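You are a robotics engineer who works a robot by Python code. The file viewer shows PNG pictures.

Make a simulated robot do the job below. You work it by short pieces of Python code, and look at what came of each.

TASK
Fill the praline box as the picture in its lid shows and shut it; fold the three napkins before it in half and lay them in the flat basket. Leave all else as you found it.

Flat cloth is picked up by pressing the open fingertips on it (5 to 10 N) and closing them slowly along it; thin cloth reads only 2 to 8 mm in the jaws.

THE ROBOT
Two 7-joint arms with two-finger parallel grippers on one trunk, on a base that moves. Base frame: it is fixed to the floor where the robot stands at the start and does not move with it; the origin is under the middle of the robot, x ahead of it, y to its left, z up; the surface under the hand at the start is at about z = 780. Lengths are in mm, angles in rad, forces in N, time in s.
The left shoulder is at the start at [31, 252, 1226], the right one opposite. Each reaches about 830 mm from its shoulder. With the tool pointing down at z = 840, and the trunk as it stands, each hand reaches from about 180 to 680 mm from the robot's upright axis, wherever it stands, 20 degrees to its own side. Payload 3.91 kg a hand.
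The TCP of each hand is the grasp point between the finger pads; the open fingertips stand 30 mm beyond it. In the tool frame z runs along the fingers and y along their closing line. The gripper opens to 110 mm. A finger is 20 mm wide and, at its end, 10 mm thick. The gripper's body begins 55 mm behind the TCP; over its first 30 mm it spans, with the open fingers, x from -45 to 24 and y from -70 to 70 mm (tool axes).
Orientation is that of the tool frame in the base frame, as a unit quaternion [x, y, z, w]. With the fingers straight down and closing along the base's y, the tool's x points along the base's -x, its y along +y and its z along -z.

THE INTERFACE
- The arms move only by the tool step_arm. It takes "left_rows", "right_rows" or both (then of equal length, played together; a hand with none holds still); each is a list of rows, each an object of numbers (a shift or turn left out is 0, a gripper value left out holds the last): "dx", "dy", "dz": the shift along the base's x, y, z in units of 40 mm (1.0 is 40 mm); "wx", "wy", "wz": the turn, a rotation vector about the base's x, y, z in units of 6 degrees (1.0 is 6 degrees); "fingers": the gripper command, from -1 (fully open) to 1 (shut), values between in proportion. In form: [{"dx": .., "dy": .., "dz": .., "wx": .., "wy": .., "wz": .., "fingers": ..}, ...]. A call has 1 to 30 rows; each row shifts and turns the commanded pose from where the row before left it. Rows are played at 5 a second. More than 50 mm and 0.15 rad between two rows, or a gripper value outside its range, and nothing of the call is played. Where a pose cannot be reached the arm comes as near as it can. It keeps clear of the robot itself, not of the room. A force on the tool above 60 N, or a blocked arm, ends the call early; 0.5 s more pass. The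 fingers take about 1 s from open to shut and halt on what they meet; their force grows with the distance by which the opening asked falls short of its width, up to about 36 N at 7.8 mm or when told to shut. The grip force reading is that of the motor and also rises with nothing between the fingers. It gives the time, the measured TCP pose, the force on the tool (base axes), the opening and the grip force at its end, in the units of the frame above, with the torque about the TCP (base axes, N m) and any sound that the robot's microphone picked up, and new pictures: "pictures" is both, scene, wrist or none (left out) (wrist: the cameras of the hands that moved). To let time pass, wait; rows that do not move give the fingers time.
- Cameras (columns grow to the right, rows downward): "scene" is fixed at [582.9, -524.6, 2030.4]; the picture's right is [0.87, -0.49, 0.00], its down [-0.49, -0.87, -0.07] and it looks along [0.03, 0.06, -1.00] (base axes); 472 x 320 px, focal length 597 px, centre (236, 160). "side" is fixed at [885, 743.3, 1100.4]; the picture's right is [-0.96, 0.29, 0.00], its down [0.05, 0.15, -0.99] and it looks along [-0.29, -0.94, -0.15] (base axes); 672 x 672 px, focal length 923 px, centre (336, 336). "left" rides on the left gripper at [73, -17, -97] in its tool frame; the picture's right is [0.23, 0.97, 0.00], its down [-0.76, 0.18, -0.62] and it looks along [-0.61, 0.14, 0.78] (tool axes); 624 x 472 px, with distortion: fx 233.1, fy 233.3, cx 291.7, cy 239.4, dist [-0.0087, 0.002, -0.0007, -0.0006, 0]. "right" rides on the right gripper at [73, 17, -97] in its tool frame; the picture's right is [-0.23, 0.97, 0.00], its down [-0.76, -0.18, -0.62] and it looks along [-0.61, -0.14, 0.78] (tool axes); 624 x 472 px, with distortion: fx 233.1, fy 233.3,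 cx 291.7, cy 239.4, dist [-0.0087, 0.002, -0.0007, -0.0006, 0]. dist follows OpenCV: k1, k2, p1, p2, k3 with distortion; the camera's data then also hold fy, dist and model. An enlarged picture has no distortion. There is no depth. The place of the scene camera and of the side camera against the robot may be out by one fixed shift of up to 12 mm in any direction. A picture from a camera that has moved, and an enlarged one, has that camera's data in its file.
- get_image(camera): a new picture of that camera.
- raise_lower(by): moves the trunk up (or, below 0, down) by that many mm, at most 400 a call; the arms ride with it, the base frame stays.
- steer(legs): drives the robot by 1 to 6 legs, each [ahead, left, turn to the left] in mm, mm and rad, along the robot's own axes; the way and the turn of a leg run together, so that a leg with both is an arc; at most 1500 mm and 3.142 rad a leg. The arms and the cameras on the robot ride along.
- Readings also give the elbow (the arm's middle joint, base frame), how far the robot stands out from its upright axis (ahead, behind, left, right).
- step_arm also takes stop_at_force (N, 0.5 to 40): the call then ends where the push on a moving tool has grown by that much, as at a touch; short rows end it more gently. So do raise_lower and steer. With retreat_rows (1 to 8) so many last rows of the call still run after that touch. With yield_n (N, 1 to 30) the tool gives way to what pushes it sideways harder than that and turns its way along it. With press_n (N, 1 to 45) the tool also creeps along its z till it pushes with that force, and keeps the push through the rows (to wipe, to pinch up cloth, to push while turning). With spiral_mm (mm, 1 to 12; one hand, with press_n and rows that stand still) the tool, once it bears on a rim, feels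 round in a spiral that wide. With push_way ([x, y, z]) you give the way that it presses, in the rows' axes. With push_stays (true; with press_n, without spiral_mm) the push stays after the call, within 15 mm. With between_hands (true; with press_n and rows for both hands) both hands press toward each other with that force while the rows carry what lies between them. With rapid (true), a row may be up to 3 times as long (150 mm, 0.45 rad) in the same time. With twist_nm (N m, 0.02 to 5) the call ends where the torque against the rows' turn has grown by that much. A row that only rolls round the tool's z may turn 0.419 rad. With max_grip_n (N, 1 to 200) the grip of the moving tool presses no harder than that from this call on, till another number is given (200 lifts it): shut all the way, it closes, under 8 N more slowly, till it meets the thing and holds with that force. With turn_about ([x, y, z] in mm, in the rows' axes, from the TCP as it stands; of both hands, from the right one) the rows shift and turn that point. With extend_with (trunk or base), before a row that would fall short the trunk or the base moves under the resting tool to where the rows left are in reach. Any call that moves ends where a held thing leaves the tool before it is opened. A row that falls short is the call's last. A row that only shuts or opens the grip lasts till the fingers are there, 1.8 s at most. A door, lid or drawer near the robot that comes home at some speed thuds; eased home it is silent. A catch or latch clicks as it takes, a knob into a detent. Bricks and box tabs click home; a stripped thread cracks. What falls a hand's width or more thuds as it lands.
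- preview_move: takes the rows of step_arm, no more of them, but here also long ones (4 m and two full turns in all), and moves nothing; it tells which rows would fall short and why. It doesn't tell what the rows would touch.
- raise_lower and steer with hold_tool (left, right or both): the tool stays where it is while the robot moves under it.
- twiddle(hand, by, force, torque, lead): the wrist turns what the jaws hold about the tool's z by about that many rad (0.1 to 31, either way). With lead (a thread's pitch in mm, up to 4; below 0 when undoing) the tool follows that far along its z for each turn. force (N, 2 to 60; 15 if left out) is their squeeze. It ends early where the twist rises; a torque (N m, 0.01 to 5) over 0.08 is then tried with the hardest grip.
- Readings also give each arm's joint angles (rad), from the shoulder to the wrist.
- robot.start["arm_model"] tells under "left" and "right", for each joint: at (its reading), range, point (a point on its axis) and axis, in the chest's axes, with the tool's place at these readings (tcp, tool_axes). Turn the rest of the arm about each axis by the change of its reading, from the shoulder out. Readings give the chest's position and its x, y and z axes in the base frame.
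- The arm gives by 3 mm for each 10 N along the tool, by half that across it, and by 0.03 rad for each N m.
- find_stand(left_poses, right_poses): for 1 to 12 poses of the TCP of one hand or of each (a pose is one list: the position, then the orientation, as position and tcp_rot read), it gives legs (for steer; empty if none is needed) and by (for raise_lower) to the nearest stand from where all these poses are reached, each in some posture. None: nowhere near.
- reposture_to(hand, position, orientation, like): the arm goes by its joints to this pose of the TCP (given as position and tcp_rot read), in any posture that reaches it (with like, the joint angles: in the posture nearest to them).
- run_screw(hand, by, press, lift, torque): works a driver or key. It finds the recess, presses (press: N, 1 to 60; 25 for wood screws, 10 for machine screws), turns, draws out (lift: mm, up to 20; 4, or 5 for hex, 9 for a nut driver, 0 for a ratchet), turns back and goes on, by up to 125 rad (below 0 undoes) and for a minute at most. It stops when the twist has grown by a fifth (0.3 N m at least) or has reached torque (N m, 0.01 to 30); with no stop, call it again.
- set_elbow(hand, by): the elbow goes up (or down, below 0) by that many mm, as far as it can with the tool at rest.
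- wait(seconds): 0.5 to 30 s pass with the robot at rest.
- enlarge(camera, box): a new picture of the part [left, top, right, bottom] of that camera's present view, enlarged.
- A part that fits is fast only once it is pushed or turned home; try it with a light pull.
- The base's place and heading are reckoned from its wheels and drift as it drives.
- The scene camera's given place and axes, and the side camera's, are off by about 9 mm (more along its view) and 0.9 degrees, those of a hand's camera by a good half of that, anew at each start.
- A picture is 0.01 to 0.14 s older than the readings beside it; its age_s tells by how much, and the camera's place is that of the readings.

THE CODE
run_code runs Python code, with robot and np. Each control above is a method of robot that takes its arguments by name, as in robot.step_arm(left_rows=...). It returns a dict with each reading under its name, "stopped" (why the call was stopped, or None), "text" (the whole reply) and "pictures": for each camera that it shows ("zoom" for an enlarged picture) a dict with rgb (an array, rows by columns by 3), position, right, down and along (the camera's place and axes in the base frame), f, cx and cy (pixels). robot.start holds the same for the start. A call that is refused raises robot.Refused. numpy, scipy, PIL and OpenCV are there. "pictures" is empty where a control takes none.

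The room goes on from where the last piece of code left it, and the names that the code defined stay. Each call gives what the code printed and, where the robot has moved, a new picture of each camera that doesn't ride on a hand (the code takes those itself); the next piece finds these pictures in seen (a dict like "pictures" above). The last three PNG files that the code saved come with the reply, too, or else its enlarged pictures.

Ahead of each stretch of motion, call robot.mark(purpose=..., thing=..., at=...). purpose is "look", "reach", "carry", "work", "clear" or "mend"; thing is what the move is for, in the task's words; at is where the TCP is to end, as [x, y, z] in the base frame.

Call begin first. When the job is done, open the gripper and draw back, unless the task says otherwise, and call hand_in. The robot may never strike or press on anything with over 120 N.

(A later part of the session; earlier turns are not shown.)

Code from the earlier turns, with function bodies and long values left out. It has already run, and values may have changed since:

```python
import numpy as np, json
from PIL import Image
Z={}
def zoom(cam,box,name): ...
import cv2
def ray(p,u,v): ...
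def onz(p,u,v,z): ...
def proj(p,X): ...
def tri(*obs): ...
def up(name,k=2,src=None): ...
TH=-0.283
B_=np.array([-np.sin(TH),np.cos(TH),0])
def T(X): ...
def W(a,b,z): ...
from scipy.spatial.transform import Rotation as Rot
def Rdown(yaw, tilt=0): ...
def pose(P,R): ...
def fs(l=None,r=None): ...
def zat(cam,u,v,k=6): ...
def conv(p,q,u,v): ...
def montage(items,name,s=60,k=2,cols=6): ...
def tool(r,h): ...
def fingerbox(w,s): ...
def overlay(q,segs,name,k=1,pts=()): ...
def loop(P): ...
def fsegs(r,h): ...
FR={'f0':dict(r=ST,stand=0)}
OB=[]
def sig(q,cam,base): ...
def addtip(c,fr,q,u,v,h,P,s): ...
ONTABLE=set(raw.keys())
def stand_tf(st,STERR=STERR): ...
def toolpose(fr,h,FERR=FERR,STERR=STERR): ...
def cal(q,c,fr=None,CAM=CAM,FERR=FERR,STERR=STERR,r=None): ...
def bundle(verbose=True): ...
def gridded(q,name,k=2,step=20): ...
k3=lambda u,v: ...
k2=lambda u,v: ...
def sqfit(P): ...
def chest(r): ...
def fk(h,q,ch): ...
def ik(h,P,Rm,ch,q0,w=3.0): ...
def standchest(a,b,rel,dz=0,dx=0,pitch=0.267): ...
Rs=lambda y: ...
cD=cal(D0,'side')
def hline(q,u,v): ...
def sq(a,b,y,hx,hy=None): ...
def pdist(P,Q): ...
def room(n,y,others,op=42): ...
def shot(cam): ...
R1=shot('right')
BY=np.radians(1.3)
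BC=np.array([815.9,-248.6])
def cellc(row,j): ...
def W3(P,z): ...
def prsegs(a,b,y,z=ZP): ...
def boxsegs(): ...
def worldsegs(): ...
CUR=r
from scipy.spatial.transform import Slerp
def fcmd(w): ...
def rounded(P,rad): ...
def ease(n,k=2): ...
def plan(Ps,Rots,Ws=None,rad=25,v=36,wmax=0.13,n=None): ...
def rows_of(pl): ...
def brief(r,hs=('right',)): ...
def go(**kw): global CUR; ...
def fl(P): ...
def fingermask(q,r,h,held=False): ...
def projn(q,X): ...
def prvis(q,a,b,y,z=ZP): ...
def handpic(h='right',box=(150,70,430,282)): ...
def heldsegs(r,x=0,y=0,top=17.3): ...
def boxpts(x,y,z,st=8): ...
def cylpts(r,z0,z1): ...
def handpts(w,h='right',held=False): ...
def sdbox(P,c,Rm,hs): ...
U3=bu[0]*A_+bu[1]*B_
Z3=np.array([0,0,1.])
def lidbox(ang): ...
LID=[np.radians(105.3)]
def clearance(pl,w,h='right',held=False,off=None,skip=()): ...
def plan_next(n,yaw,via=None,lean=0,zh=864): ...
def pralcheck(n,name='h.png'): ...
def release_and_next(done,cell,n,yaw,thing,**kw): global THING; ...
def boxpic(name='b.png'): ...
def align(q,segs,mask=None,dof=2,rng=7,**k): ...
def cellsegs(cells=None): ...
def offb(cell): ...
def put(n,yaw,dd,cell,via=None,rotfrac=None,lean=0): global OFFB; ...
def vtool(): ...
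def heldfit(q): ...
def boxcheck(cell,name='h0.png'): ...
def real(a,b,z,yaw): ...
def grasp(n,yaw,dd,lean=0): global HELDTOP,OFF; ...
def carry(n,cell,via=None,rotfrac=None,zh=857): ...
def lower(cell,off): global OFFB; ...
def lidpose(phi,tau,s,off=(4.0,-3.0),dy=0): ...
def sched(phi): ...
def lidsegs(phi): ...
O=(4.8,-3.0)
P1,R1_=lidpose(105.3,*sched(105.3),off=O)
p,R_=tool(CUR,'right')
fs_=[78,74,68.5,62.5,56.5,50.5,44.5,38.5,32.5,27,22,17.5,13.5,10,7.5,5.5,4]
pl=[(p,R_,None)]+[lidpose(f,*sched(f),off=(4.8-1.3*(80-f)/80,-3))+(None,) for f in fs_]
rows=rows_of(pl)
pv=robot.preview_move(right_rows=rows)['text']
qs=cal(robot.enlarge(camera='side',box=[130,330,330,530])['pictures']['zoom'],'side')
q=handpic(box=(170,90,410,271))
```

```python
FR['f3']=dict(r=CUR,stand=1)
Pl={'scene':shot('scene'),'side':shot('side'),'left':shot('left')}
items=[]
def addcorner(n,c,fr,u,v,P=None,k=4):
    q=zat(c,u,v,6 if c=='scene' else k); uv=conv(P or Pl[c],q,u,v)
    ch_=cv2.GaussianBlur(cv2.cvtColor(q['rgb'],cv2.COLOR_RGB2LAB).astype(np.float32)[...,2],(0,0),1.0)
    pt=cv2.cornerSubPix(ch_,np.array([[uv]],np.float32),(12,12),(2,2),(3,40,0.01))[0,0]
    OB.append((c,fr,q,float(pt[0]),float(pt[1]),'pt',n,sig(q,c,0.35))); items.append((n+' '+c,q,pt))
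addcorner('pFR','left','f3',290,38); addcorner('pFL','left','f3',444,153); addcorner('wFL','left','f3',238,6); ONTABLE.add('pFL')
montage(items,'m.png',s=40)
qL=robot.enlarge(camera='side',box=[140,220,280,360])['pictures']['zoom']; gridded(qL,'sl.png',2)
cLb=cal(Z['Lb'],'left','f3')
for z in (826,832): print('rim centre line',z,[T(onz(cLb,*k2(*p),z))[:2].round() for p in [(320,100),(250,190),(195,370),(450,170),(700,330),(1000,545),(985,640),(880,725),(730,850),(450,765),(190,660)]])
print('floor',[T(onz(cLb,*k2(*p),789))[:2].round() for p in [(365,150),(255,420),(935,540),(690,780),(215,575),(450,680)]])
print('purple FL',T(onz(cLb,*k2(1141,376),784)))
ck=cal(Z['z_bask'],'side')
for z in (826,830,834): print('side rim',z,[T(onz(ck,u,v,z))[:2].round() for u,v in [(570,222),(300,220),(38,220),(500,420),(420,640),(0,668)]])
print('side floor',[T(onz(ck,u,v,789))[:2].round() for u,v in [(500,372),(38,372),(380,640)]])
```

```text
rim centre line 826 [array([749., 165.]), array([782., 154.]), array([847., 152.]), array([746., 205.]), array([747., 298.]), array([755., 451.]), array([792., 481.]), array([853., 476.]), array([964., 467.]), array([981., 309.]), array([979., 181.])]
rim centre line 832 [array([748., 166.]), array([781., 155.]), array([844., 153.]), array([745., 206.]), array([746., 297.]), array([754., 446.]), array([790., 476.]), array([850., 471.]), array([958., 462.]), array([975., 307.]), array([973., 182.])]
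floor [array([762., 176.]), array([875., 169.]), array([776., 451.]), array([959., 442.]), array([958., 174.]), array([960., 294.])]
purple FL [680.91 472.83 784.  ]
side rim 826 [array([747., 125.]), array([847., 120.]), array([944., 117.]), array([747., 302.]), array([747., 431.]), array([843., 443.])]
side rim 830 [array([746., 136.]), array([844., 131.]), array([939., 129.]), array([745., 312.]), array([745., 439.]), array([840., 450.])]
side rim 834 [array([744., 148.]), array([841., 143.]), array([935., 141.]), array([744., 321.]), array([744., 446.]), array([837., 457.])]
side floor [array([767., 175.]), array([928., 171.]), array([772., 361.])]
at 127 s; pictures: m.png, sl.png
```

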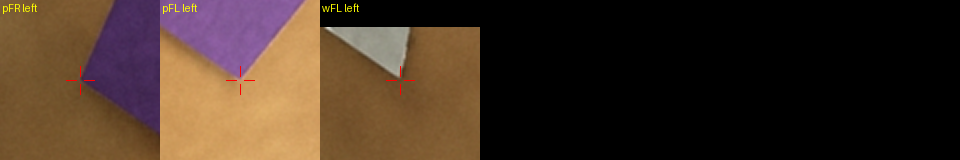

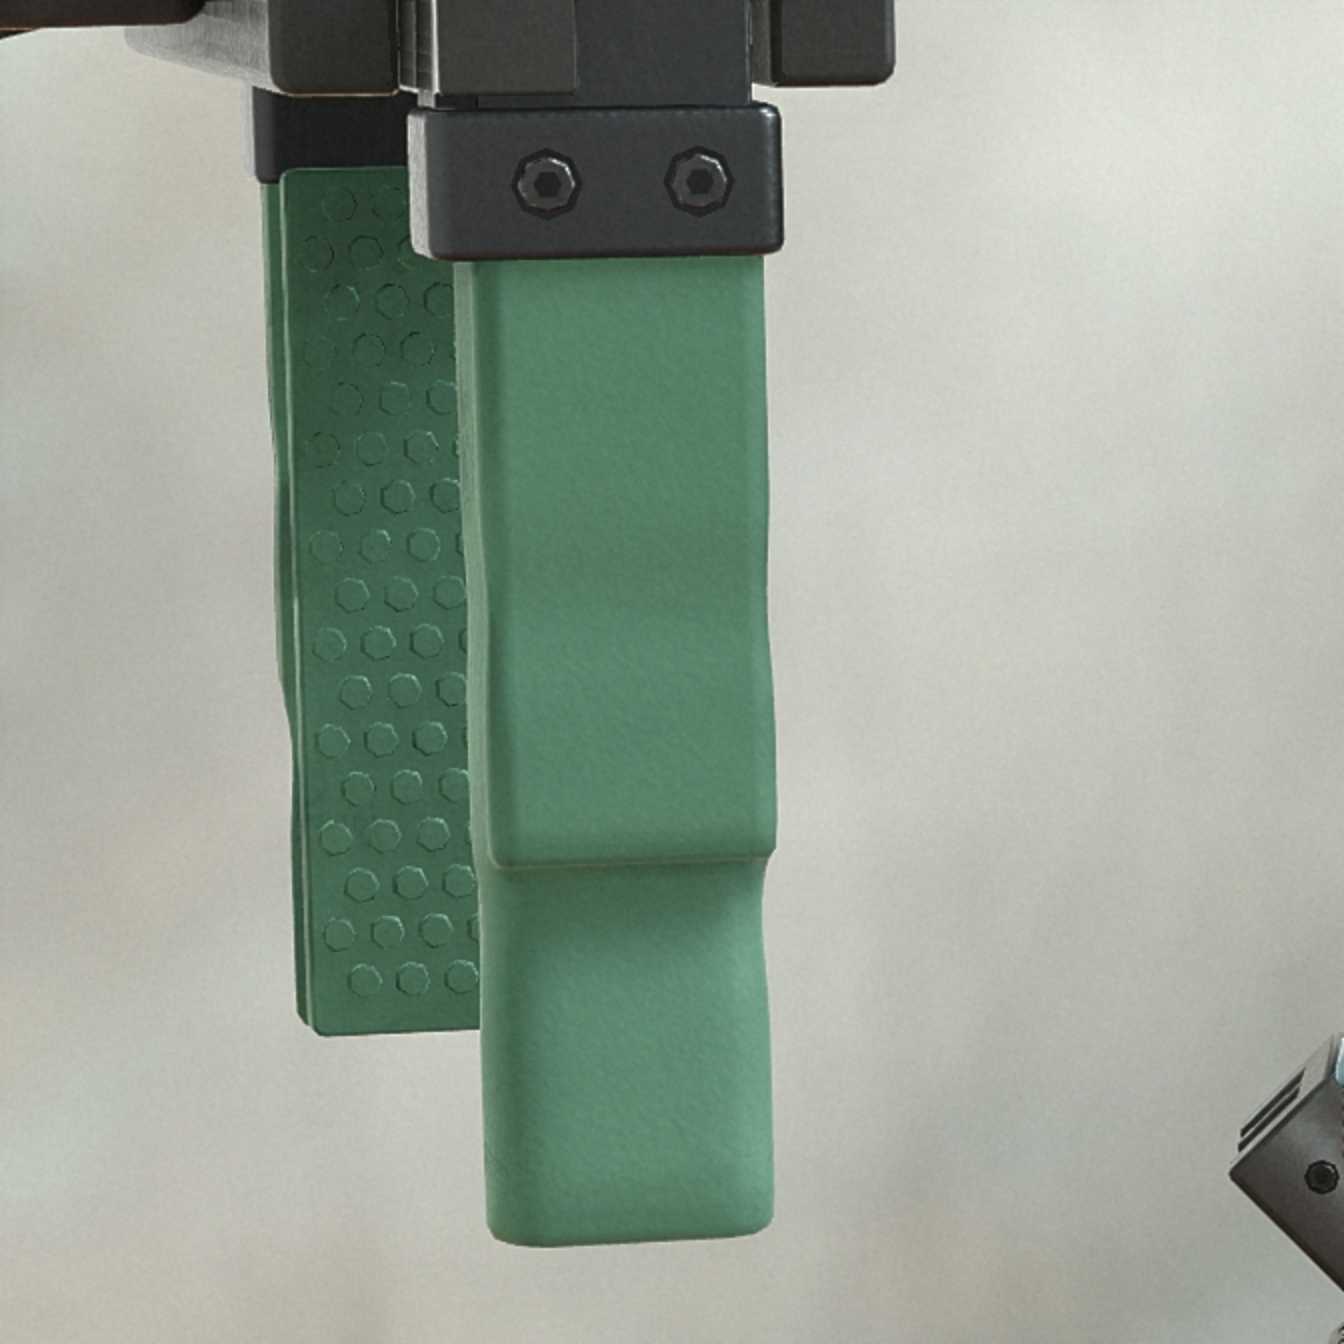

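```python
cb=cal(Z['z_base'],'scene')
for z in (50,150,300,450): print(z,[onz(cb,*k2(*p),z)[:2].round() for p in [(135,290),(262,460),(0,622),(0,378)]])
base=np.array([*CUR['robot x, y, heading'][:2],0]); 
for uv in [(515,140),(528,255),(556,350),(552,365),(575,410),(607,560),(640,470)]:
    o,d=ray(cD,*uv); out=[]
    for y in (0,80,150):
        t=(base[1]+y-o[1])/d[1]; X=o+t*d-base; out.append(X[[0,2]].round())
    print(uv,out)
def fs(l=None,r=None):
    kw={}
    if l: kw['left_poses']=l
    if r: kw['right_poses']=r
    x=robot.find_stand(**kw)
    if x.get('by') is None: return x['text']
    p=np.array(CUR['robot x, y, heading'][:2]);h=CUR['robot x, y, heading'][2]
    for a,b,t in x['legs'] or []:
        p=p+np.array([a*np.cos(h)-b*np.sin(h),a*np.sin(h)+b*np.cos(h)]);h+=t
    return (x['legs'],x['by'],'-> a,b',T([p[0],p[1],0])[:2].round(),'rel heading',round(np.degrees(h-TH)))
def Rnap(h,tilt=0,yaw=0):
    # closing along a; tilt>0: fingers point away from the robot
    return Rot.from_rotvec(Z3*np.radians(yaw))*Rot.from_rotvec(-B_*np.radians(tilt))*Rs(-90 if h=='left' else 90)
def both(L_):
    return [[pose(W(a,b+s*80,z)-Rnap(h,t).apply([0,0,30]),Rnap(h,t)) for a,b,z,t in L_] for h,s in(('left',1),('right',-1))]
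teal=[(558,-285,784,0),(558,-285,950,0)]; white=[(552,30,784,0),(552,30,950,0)]; purple=[(546,346,784,0),(546,346,950,0)]
bnear=[(800,311,800,25),(900,311,930,25),(860,311,990,25)]; bfar=[(925,311,800,0),(800,311,900,0)]
for n,L_ in dict(teal=teal,white=white,purple=purple,bnear=bnear,bfar=bfar,white_bn=white+bnear,purple_bn=purple+bnear,white_bf=white+bfar,purple_bf=purple+bfar,wp_bn=white+purple+bnear,teal_bn=teal+bnear,teal_white=teal+white).items():
    print(n,fs(*both(L_)))
```

```text
50 [array([ 98., 155.]), array([111.,  64.]), array([-19.,  58.]), array([ 30., 150.])]
150 [array([122., 121.]), array([135.,  35.]), array([12., 29.]), array([ 58., 116.])]
300 [array([159.,  70.]), array([171., -10.]), array([ 58., -15.]), array([100.,  65.])]
450 [array([196.,  18.]), array([207., -54.]), array([103., -59.]), array([142.,  14.])]
(515, 140) [array([ 174., 1150.]), array([ 215., 1145.]), array([ 252., 1141.])]
(528, 255) [array([ 160., 1059.]), array([ 203., 1064.]), array([ 241., 1070.])]
(556, 350) [array([132., 979.]), array([178., 994.]), array([ 219., 1008.])]
(552, 365) [array([135., 966.]), array([181., 983.]), array([221., 998.])]
(575, 410) [array([112., 926.]), array([161., 948.]), array([203., 967.])]
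(607, 560) [array([ 75., 788.]), array([128., 826.]), array([175., 859.])]
(640, 470) [array([ 46., 867.]), array([102., 896.]), array([152., 921.])]
teal ([[-150.0, -225.0, 0.0], [0.0, 0.0, -0.262]], 0.0, '-> a,b', array([245., -89.]), 'rel heading', 1)
white ([[-150.0, -75.0, 0.0]], 0.0, '-> a,b', array([204.,  56.]), 'rel heading', 16)
purple ([], 0.0, '-> a,b', array([327., 169.]), 'rel heading', 16)
bnear ([], -300.0, '-> a,b', array([327., 169.]), 'rel heading', 16)
bfar ([], -300.0, '-> a,b', array([327., 169.]), 'rel heading', 16)
white_bn legs: None
by: None
purple_bn ([[0.0, 0.0, 0.262]], 0.0, '-> a,b', array([327., 169.]), 'rel heading', 31)
white_bf legs: None
by: None
purple_bf legs: None
by: None
wp_bn legs: None
by: None
teal_bn legs: None
by: None
teal_white ([[-375.0, -225.0, 0.0], [0.0, 0.0, -0.262]], -300.0, '-> a,b', array([  29., -151.]), 'rel heading', 1)
at 127 s; pictures: scene, side
```

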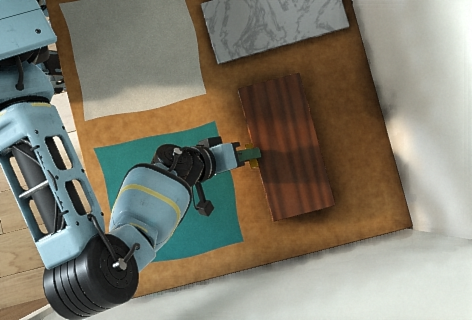

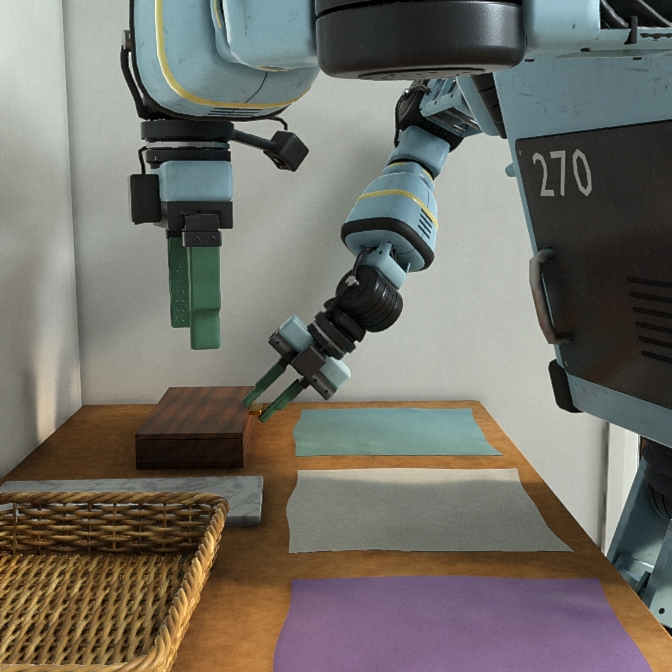

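```python
def curstand(r=None):
    x,y,h=(r or CUR)['robot x, y, heading']; t=T([x,y,0]); return (t[0],t[1],np.degrees(h-TH))
def moved(PRs,s_from,s_to):
    """pose (P,R) held at stand s_from -> the same pose relative to the robot at stand s_to"""
    Rz=Rot.from_rotvec(Z3*np.radians(s_to[2]-s_from[2])); P,R_=PRs[:2]
    return Rz.apply(P-W(s_from[0],s_from[1],0))+W(s_to[0],s_to[1],0),Rz*R_
HS=82
def pair(a,b,ztip,tilt=0,yaw=0,hs=None):
    """both hands on a fold line through (a,b); yaw 0: line along b"""
    hs=hs or HS; Rz=Rot.from_rotvec(Z3*np.radians(yaw)); out={}
    for h,s in(('left',1),('right',-1)):
        R_=Rz*Rnap(h,tilt); out[h]=(W(a,b,ztip)+Rz.apply(B_*s*hs)-R_.apply([0,0,30]),R_)
    return out
def emul(seq,start=None,show=True):
    cs=curstand(); pls={h:[tool(CUR,h)+(None,)] for h in('left','right')}
    if start:
        for h in pls: pls[h]+=[x+(None,) for x in start[h]]
    qs={h:np.array(CUR[h+'_joint angles']) for h in pls}; ch=chest(CUR)
    for st,pp in seq:
        line=''
        for h in pls:
            P,R_=moved(pp[h],st,cs); p0,r0,_=pls[h][-1]; pls[h].append((P,R_,None))
            if show:
                for t in(.25,.5,.75,1): qs[h],e=ik(h,p0+(P-p0)*t,(Rot.from_rotvec((R_*r0.inv()).as_rotvec()*t)*r0).as_matrix(),ch,qs[h],w=1)
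                el=moved((fk(h,qs[h],ch)[2][3],R_),cs,st)[0]; line+=f" {h[0]} {qs[h].round(1)} e{e:.0f} el{T(el).round()}"
        if show: print(line)
    return robot.preview_move(left_rows=rows_of(pls['left']),right_rows=rows_of(pls['right']))['text']
T1=(300,70,-58); SB=(310,215,6)
pR,RR=tool(CUR,'right'); st0={'right':[(pR-RR.apply([0,0,40]),RR)],'left':[tool(CUR,'left')]}
lay=[(SB,pair(900,311,970,20)),(SB,pair(940,311,905,25)),(SB,pair(819,311,802,28)),(SB,pair(760,311,920,20))]
print(emul([(T1,pair(558,-287,900,0,-90)),(T1,pair(558,-287,784,0,-90)),(T1,pair(558,-287,960,0,-90))]+lay+[(SB,pair(552,30,860)),(SB,pair(552,30,784)),(SB,pair(570,40,950))],st0))
print(emul([(SB,pair(760,311,920,20)),(SB,pair(546,346,860)),(SB,pair(546,346,784)),(SB,pair(570,346,950))]+lay,st0))
```

```text
l [ 1.7  0.4 -1.7  1.6  1.4 -1.4 -1. ] e0 el[ 790.  -24. 1178.] r [ 1.5  0.4 -1.6  1.8  1.3 -1.6  0.5] e0 el[ 189. -401. 1134.]
 l [ 1.5  0.4 -1.8  1.4  1.3 -1.2 -1. ] e0 el[ 767.  -30. 1118.] r [ 1.4  0.3 -1.7  1.7  1.1 -1.4  0.4] e0 el[ 191. -378. 1079.]
 l [ 1.8  0.5 -1.6  1.6  1.5 -1.5 -0.9] e0 el[ 796.  -22. 1208.] r [ 1.6  0.4 -1.5  1.9  1.4 -1.6  0.5] e0 el[ 192. -407. 1164.]
 l [ 1.8  0.4 -1.6  1.5  1.2 -1.3 -0.6] e0 el[ 612.  615. 1205.] r [ 1.8  0.3 -1.6  1.4  1.2 -1.4 -0.3] e0 el[ 700.  -53. 1196.]
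 l [ 1.7  0.4 -1.7  1.3  1.1 -1.1 -0.6] e0 el[ 619.  591. 1168.] r [ 1.7  0.2 -1.7  1.2  1.  -1.2 -0.3] e0 el[ 696.  -34. 1163.]
 l [ 1.5  0.5 -1.8  1.7  0.7 -1.1 -0.2] e0 el[ 573.  642. 1110.] r [ 1.5  0.3 -1.8  1.6  0.7 -1.3  0.1] e0 el[ 677.  -59. 1100.]
 l [ 1.7  0.7 -1.7  2.   1.  -1.3 -0.2] e0 el[ 569.  675. 1175.] r [ 1.6  0.3 -1.7  1.9  1.  -1.5  0.1] e0 el[ 692.  -78. 1157.]
 l [ 1.4 -0.2 -1.7  1.8  1.1 -1.6  0.3] e0 el[ 614.  414. 1088.] r [ 1.7  1.3 -2.1  2.5  1.  -1.2 -0.1] e21 el[ 516. -332. 1189.]
 l [ 1.3 -0.2 -1.8  1.6  1.  -1.5  0.2] e0 el[ 596.  413. 1055.] r [ 1.6  1.2 -2.2  2.4  0.7 -1.1  0. ] e0 el[ 540. -315. 1165.]
 l [ 1.5 -0.1 -1.5  1.9  1.3 -1.7  0.3] e0 el[ 632.  422. 1133.] r [ 2.5  1.1 -2.6  2.5  1.5 -1.1 -0.2] e42 el[ 544. -309. 1299.]
right hand would fall short: row 2, 9, 11 (row 2: joint 4 at its end (1 is at the shoulder); short by 355.0 mm and 0.611 rad; the last pose is in reach with the trunk moved by -300.0 mm; with extend_with the robot looks for a place from which the rows are in reach)
 l [ 1.8  0.6 -1.9  2.   1.1 -1.2 -0.2] e0 el[ 579.  669. 1216.] r [ 1.6  0.3 -1.6  1.9  1.  -1.6  0.1] e0 el[ 690.  -79. 1148.]
 l [ 1.7  0.8 -2.   2.4  1.1 -1.3  0. ] e0 el[ 527.  720. 1179.] r [ 1.4  0.1 -1.7  2.1  1.1 -1.6  0.5] e0 el[ 663.  -21. 1070.]
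 l [ 1.5  0.8 -2.1  2.3  0.9 -1.2  0. ] e0 el[ 529.  706. 1137.] r [ 1.3  0.2 -1.8  1.9  0.9 -1.5  0.4] e0 el[ 645.  -26. 1039.]
 l [ 1.9  0.9 -1.9  2.5  1.4 -1.4 -0.1] e0 el[ 523.  726. 1234.] r [ 1.5  0.1 -1.5  2.1  1.3 -1.8  0.5] e0 el[ 684.  -18. 1119.]
 l [ 1.9  0.4 -1.8  1.5  1.3 -1.2 -0.6] e0 el[ 615.  612. 1234.] r [ 1.7  0.3 -1.5  1.4  1.1 -1.5 -0.3] e0 el[ 699.  -53. 1179.]
 l [ 1.8  0.3 -1.8  1.3  1.2 -1.  -0.6] e0 el[ 624.  587. 1194.] r [ 1.6  0.2 -1.6  1.2  1.  -1.3 -0.3] e0 el[ 693.  -35. 1148.]
 l [ 1.6  0.5 -1.9  1.7  0.7 -1.  -0.1] e0 el[ 588.  636. 1138.] r [ 1.4  0.3 -1.7  1.6  0.6 -1.3  0.1] e0 el[ 669.  -64. 1083.]
 l [ 1.8  0.6 -1.9  2.   1.1 -1.2 -0.2] e0 el[ 578.  670. 1210.] r [ 1.6  0.3 -1.6  1.9  0.9 -1.6  0.1] e0 el[ 686.  -80. 1134.]
right hand would fall short: row 2 (row 2: joint 4 at its end (1 is at the shoulder); short by 360.0 mm and 0.349 rad; the last pose is in reach with the trunk moved by -250.0 mm; with extend_with the robot looks for a place from which the rows are in reach)
at 127 s; pictures: scene, side
```

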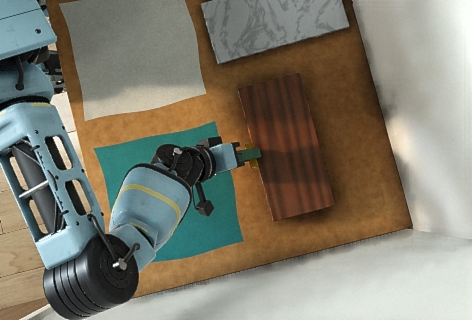

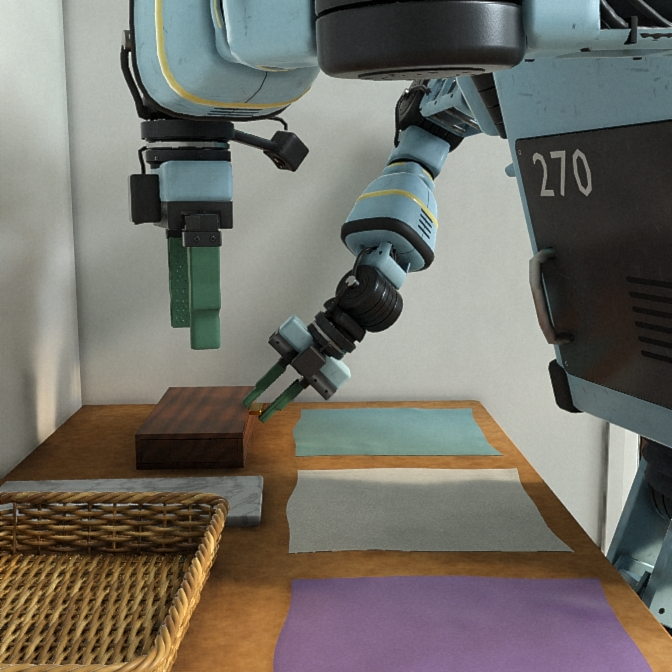

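```python
T1=(310,100,-58); SB=(272,215,4); cs=curstand(); print(cs)
hov={h:moved(v,T1,cs) for h,v in pair(558,-287,900,0,-90).items()}
pR,RR=tool(CUR,'right'); pL,RL=tool(CUR,'left')
sl=Slerp([0,1],Rot.concatenate([RR,hov['right'][1]]))
plR=plan([pR,pR-RR.apply([0,0,30]),W(770,-130,915),W(775,60,935),hov['right'][0]],[RR,RR,sl(.55),sl(.92),hov['right'][1]],[19.5,19.5,35,50,50],rad=[14,70,80],v=42)
nR=len(plR)-1
plL=plan([pL,hov['left'][0]],[RL,hov['left'][1]],[110,50],v=42,wmax=0.14); nL=len(plL)-1; print(nR,nL,T(hov['left'][0]),T(hov['right'][0]))
n=max(nR,nL)
plR=plan([pR,pR-RR.apply([0,0,30]),W(770,-130,915),W(775,60,935),hov['right'][0]],[RR,RR,sl(.55),sl(.92),hov['right'][1]],[19.5,19.5,35,50,50],rad=[14,70,80],v=42,n=n)
plL=plan([pL,hov['left'][0]],[RL,hov['left'][1]],[110,50],n=n)
print(robot.preview_move(left_rows=rows_of(plL),right_rows=rows_of(plR))['text'])
LID[0]=0.0; print(clearance(plR,19.5,off=(5,-3)))
st0={'right':[plR[i][:2] for i in(2,5,8,12,-1)],'left':[plL[i][:2] for i in(2,5,8,12,-1)]}
lay=[(SB,pair(895,311,970,25)),(SB,pair(935,311,905,28)),(SB,pair(819,311,802,28)),(SB,pair(760,311,920,20))]
print(emul([(T1,pair(558,-287,784,0,-90)),(T1,pair(558,-287,960,0,-90))]+lay+[(SB,pair(552,30,860)),(SB,pair(552,30,784)),(SB,pair(570,40,950))],st0))
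print(emul([(SB,pair(760,311,920,20)),(SB,pair(546,346,860)),(SB,pair(546,346,784)),(SB,pair(570,346,950))]+lay,st0))
```

```text
(np.float64(327.3502505618748), np.float64(168.9281014428262), np.float64(15.985522484149966))
16 18 [790.37 379.36 930.  ] [745.13 221.72 930.  ]
every row is in reach
{'lid': (0.2, 'tips'), 'rim': (6.7, 'tips'), 'wall': (204.8, 'body'), 'basket': (67.0, 'tips'), 'pral': (23.6, 'tips')}
 l [ 1.5  0.3 -1.8  1.3  1.4 -1.2 -1.1] e0 el[ 754.  -24. 1119.] r [ 1.4  0.4 -1.7  1.6  1.1 -1.3  0.3] e0 el[ 186. -355. 1084.]
 l [ 1.8  0.4 -1.7  1.5  1.5 -1.5 -1. ] e0 el[ 786.  -17. 1211.] r [ 1.7  0.4 -1.5  1.9  1.4 -1.6  0.4] e0 el[ 183. -383. 1169.]
 l [ 1.8  0.5 -1.7  1.4  1.2 -1.2 -0.6] e0 el[ 585.  610. 1205.] r [ 1.8  0.2 -1.6  1.3  1.1 -1.3 -0.3] e0 el[ 654.  -41. 1197.]
 l [ 1.7  0.4 -1.7  1.2  1.1 -1.  -0.7] e0 el[ 594.  578. 1169.] r [ 1.7  0.1 -1.7  1.   1.  -1.1 -0.4] e0 el[ 648.  -11. 1161.]
 l [ 1.5  0.5 -1.8  1.6  0.7 -1.  -0.3] e0 el[ 556.  628. 1117.] r [ 1.5  0.2 -1.8  1.4  0.7 -1.2 -0. ] e0 el[ 633.  -48. 1105.]
 l [ 1.7  0.7 -1.7  1.9  1.1 -1.3 -0.3] e0 el[ 549.  665. 1182.] r [ 1.7  0.3 -1.7  1.7  1.  -1.5  0. ] e0 el[ 648.  -75. 1165.]
 l [ 1.5 -0.1 -1.7  1.7  1.2 -1.5  0.2] e0 el[ 592.  417. 1103.] r [ 1.5  1.2 -1.8  2.5  1.  -1.3 -0.2] e0 el[ 468. -333. 1176.]
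 l [ 1.4 -0.1 -1.8  1.6  1.1 -1.4  0.2] e0 el[ 575.  413. 1069.] r [ 1.4  1.2 -1.9  2.3  0.9 -1.2 -0.2] e0 el[ 482. -318. 1144.]
 l [ 1.6 -0.1 -1.6  1.8  1.4 -1.7  0.2] e0 el[ 608.  428. 1151.] r [ 1.7  1.2 -1.7  2.5  1.4 -1.5 -0.2] e3 el[ 476. -332. 1208.]
every row is in reach
 l [ 1.7  0.7 -1.7  1.9  1.1 -1.3 -0.3] e0 el[ 551.  664. 1188.] r [ 1.7  0.3 -1.7  1.7  1.  -1.5  0. ] e0 el[ 648.  -75. 1168.]
 l [ 1.6  0.9 -1.9  2.4  1.1 -1.4 -0.1] e0 el[ 490.  721. 1160.] r [ 1.5  0.1 -1.7  2.   1.2 -1.5  0.4] e0 el[ 631.  -32. 1100.]
 l [ 1.4  0.8 -1.9  2.2  0.9 -1.2 -0.1] e0 el[ 491.  708. 1122.] r [ 1.4  0.1 -1.8  1.8  1.  -1.4  0.3] e0 el[ 614.  -31. 1065.]
 l [ 1.8  0.9 -1.7  2.4  1.4 -1.5 -0.2] e0 el[ 495.  725. 1208.] r [ 1.6  0.2 -1.5  2.   1.4 -1.7  0.3] e0 el[ 647.  -34. 1150.]
 l [ 1.8  0.5 -1.7  1.4  1.2 -1.2 -0.6] e0 el[ 586.  610. 1209.] r [ 1.7  0.2 -1.6  1.3  1.1 -1.3 -0.3] e0 el[ 654.  -41. 1194.]
 l [ 1.7  0.4 -1.7  1.2  1.1 -1.  -0.7] e0 el[ 595.  577. 1172.] r [ 1.6  0.1 -1.7  1.   1.  -1.2 -0.4] e0 el[ 648.  -12. 1159.]
 l [ 1.5  0.5 -1.8  1.6  0.7 -1.  -0.3] e0 el[ 557.  627. 1120.] r [ 1.5  0.2 -1.8  1.4  0.7 -1.2 -0. ] e0 el[ 632.  -48. 1102.]
 l [ 1.7  0.7 -1.7  1.9  1.1 -1.3 -0.3] e0 el[ 550.  665. 1186.] r [ 1.6  0.3 -1.6  1.7  1.  -1.5  0. ] e0 el[ 647.  -75. 1161.]
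every row is in reach
at 127 s; pictures: scene, side
```

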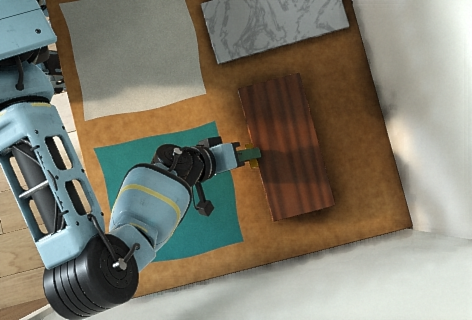

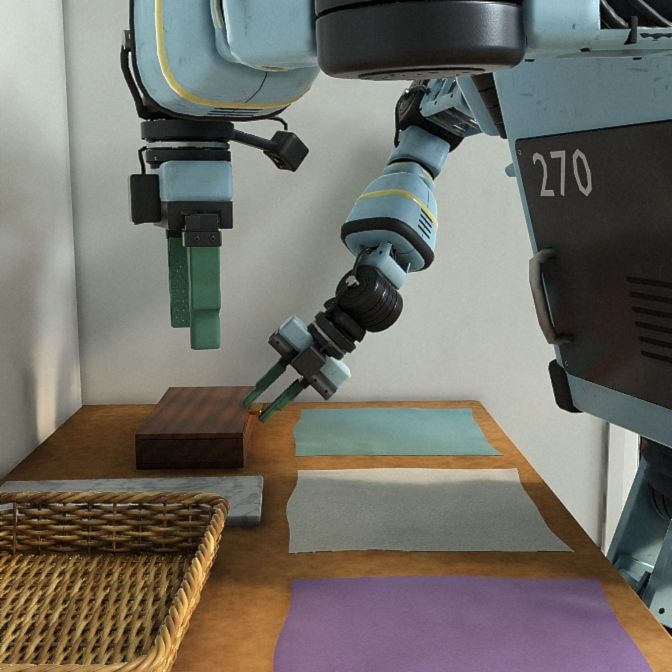

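```python
p1=pR-RR.apply([0,0,9])
plR=[(pR,RR,19.5)]+plan([p1,pR-RR.apply([0,0,42]),W(765,-130,922),W(772,60,935),hov['right'][0]],[RR,RR,sl(.55),sl(.92),hov['right'][1]],[19.5,19.5,35,50,50],rad=[16,70,80],v=42,n=17)
print(clearance(plR[1:],19.5,off=(5,-3)))
rl,rr=rows_of(plL),rows_of(plR); print(len(rl),len(rr))
pv=robot.preview_move(left_rows=rl,right_rows=rr)['text']; assert 'every row' in pv,pv
robot.mark(purpose='clear',thing='praline box lid',at=fl(hov['right'][0]))
go(left_rows=rl,right_rows=rr,max_grip_n=200)
cs=curstand()
for f in np.linspace(0,1,6):
    s=tuple(np.array(cs)+(np.array(T1)-np.array(cs))*f)
    print(np.round(s),'R elbow',T(moved((np.array(CUR['right_elbow']),RR),cs,s)[0]).round(),'L elbow',T(moved((np.array(CUR['left_elbow']),RR),cs,s)[0]).round())
print(CUR['stands out'])
qs=cal(robot.enlarge(camera='side',box=[110,340,290,520])['pictures']['zoom'],'side'); overlay(qs,[],'s.png',1)
Z['Lb2']=shot('left'); Z['Rb2']=shot('right'); FR['f4']=dict(r=CUR,stand=1)
def basketsegs(o=(0,0)):
    return loop(W3(sq(859+o[0],311+o[1],np.radians(-1.8),113.5,160.5),836))+loop(W3(sq(861+o[0],311+o[1],np.radians(-1.8),97,139),789))
overlay(cal(Z['Lb2'],'left',r=CUR),basketsegs(),'Lb.png',2);overlay(cal(Z['Rb2'],'right',r=CUR),basketsegs(),'Rb.png',2)
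```

```text
{'lid': (2.4, 'tips'), 'rim': (13.4, 'tips'), 'wall': (208.2, 'body'), 'basket': (67.0, 'tips'), 'pral': (32.5, 'tips')}
18 18
left T [790.7 379.  930.4] F [0.1, 0.2, -0.5] w 49.8 g 0.0 elbow [ 569.  588. 1172.] q [ 1.68  0.35 -1.66  1.47  1.43 -1.42 -0.99]
right T [744.1 221.9 930.2] F [-0.3, 0.0, 0.4] w 48.5 g 0.1 elbow [ 732.  -86. 1088.] q [ 1.37  0.4  -1.33  1.82  1.16 -1.71  0.32]
t 130.9 stopped None {"left joints allow a turn about the tool's z of": [1.92, -4.014], "right joints allow a turn about the tool's z of": [2.793, -3.316]}
[327. 169.  16.] R elbow [ 732.  -86. 1088.] L elbow [ 569.  588. 1172.]
[324. 155.   1.] R elbow [ 650. -195. 1088.] L elbow [ 665.  499. 1172.]
[320. 141. -14.] R elbow [ 546. -280. 1088.] L elbow [ 738.  387. 1172.]
[317. 128. -28.] R elbow [ 428. -338. 1088.] L elbow [ 783.  258. 1172.]
[313. 114. -43.] R elbow [ 302. -364. 1088.] L elbow [ 798.  121. 1172.]
[310. 100. -58.] R elbow [ 177. -359. 1088.] L elbow [ 780.  -17. 1172.]
[560.0, 280.0, 400.0, 420.0]
at 131 s; pictures: scene, side, s.png, Lb.png, Rb.png
```

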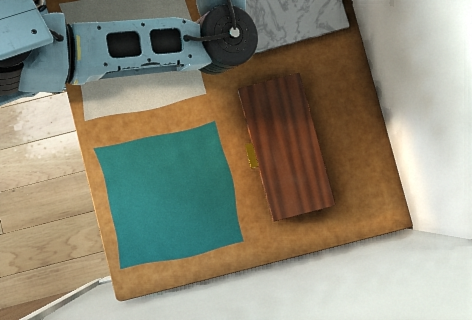

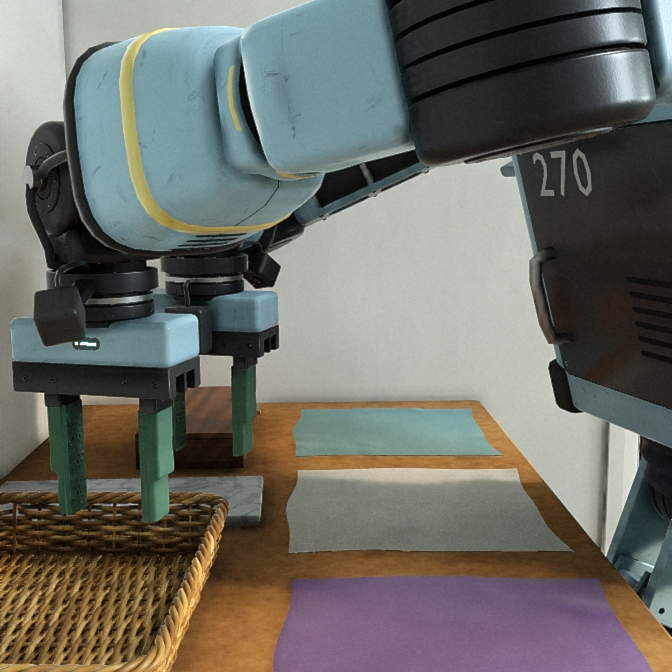

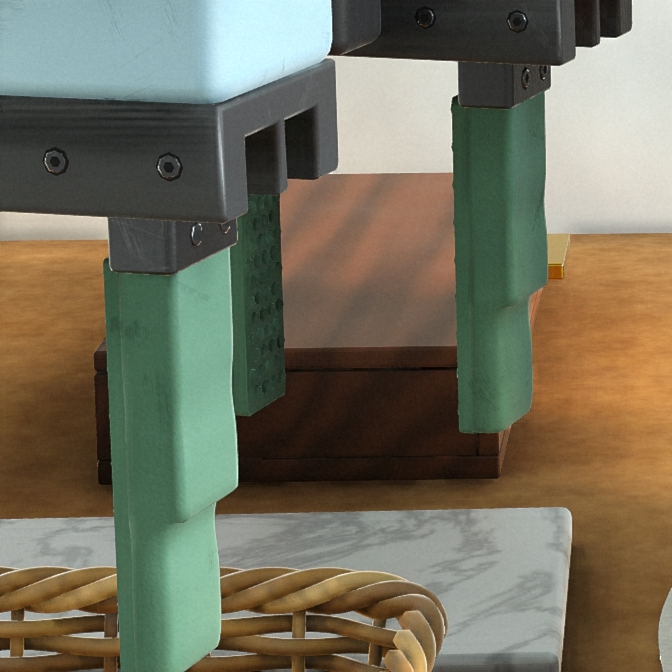

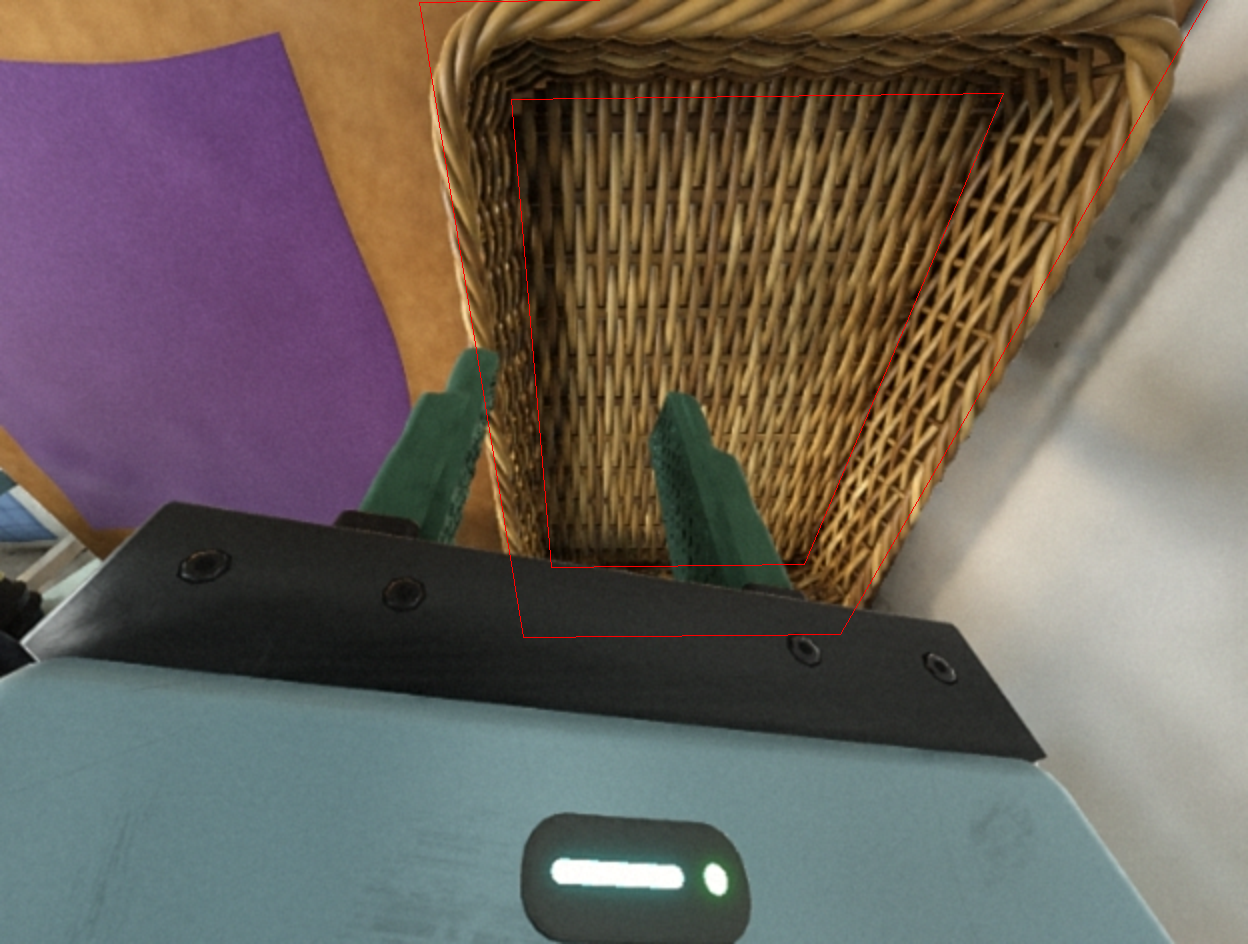

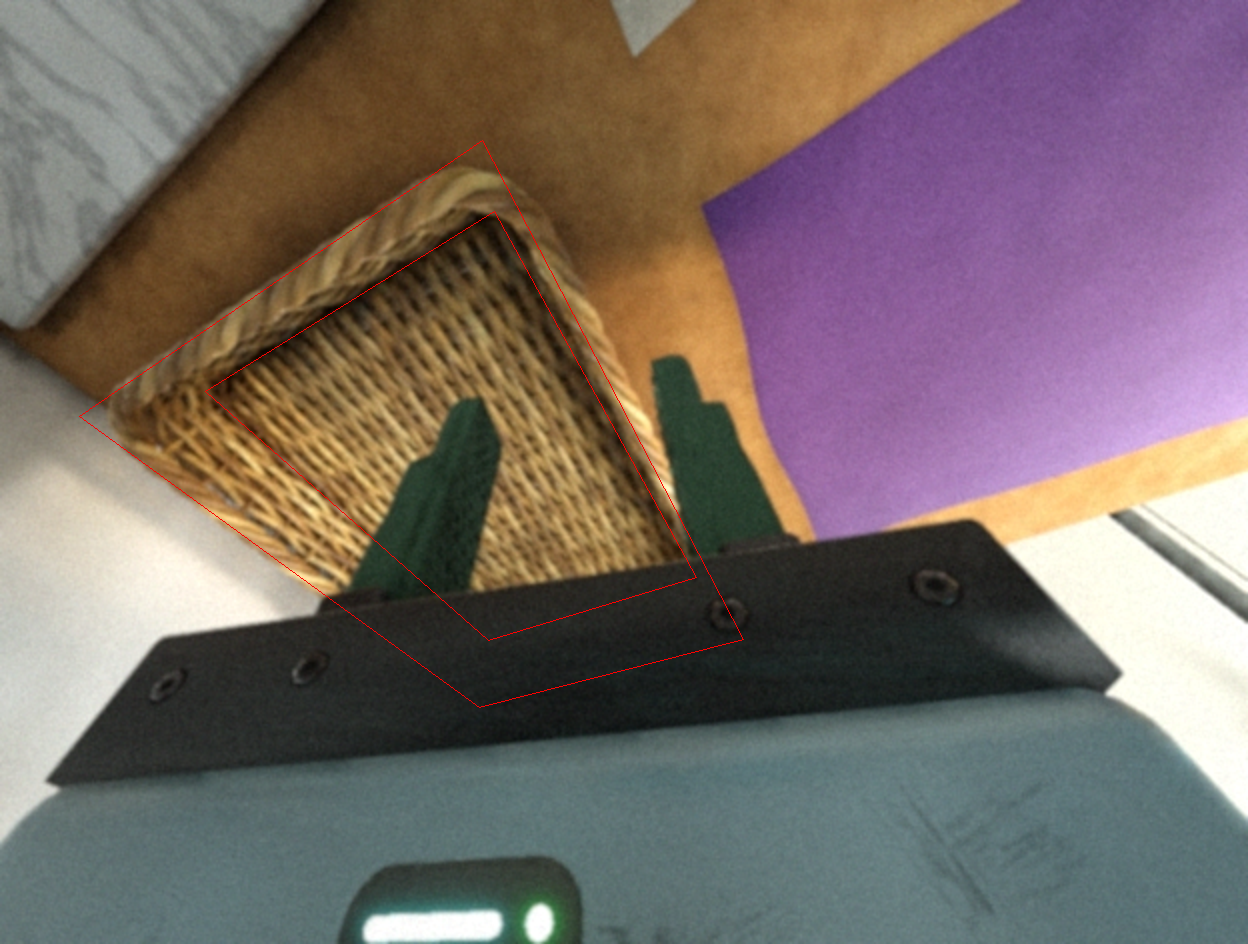

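```python
Z['hip']=robot.enlarge(camera='side',box=[472,400,672,672])['pictures']['zoom']; gridded(Z['hip'],'hip.png',2)
Z['hipL']=robot.enlarge(camera='left',box=[0,200,130,340])['pictures']['zoom']; gridded(Z['hipL'],'hipL.png',1)
Image.fromarray(R1['rgb']).resize((1248,944)).save('tmp.png')
Z['hipS']=robot.enlarge(camera='scene',box=[0,0,180,160])['pictures']['zoom']; gridded(Z['hipS'],'hipS.png',2)
```

```text
at 131 s; pictures: hipL.png, tmp.png, hipS.png
```

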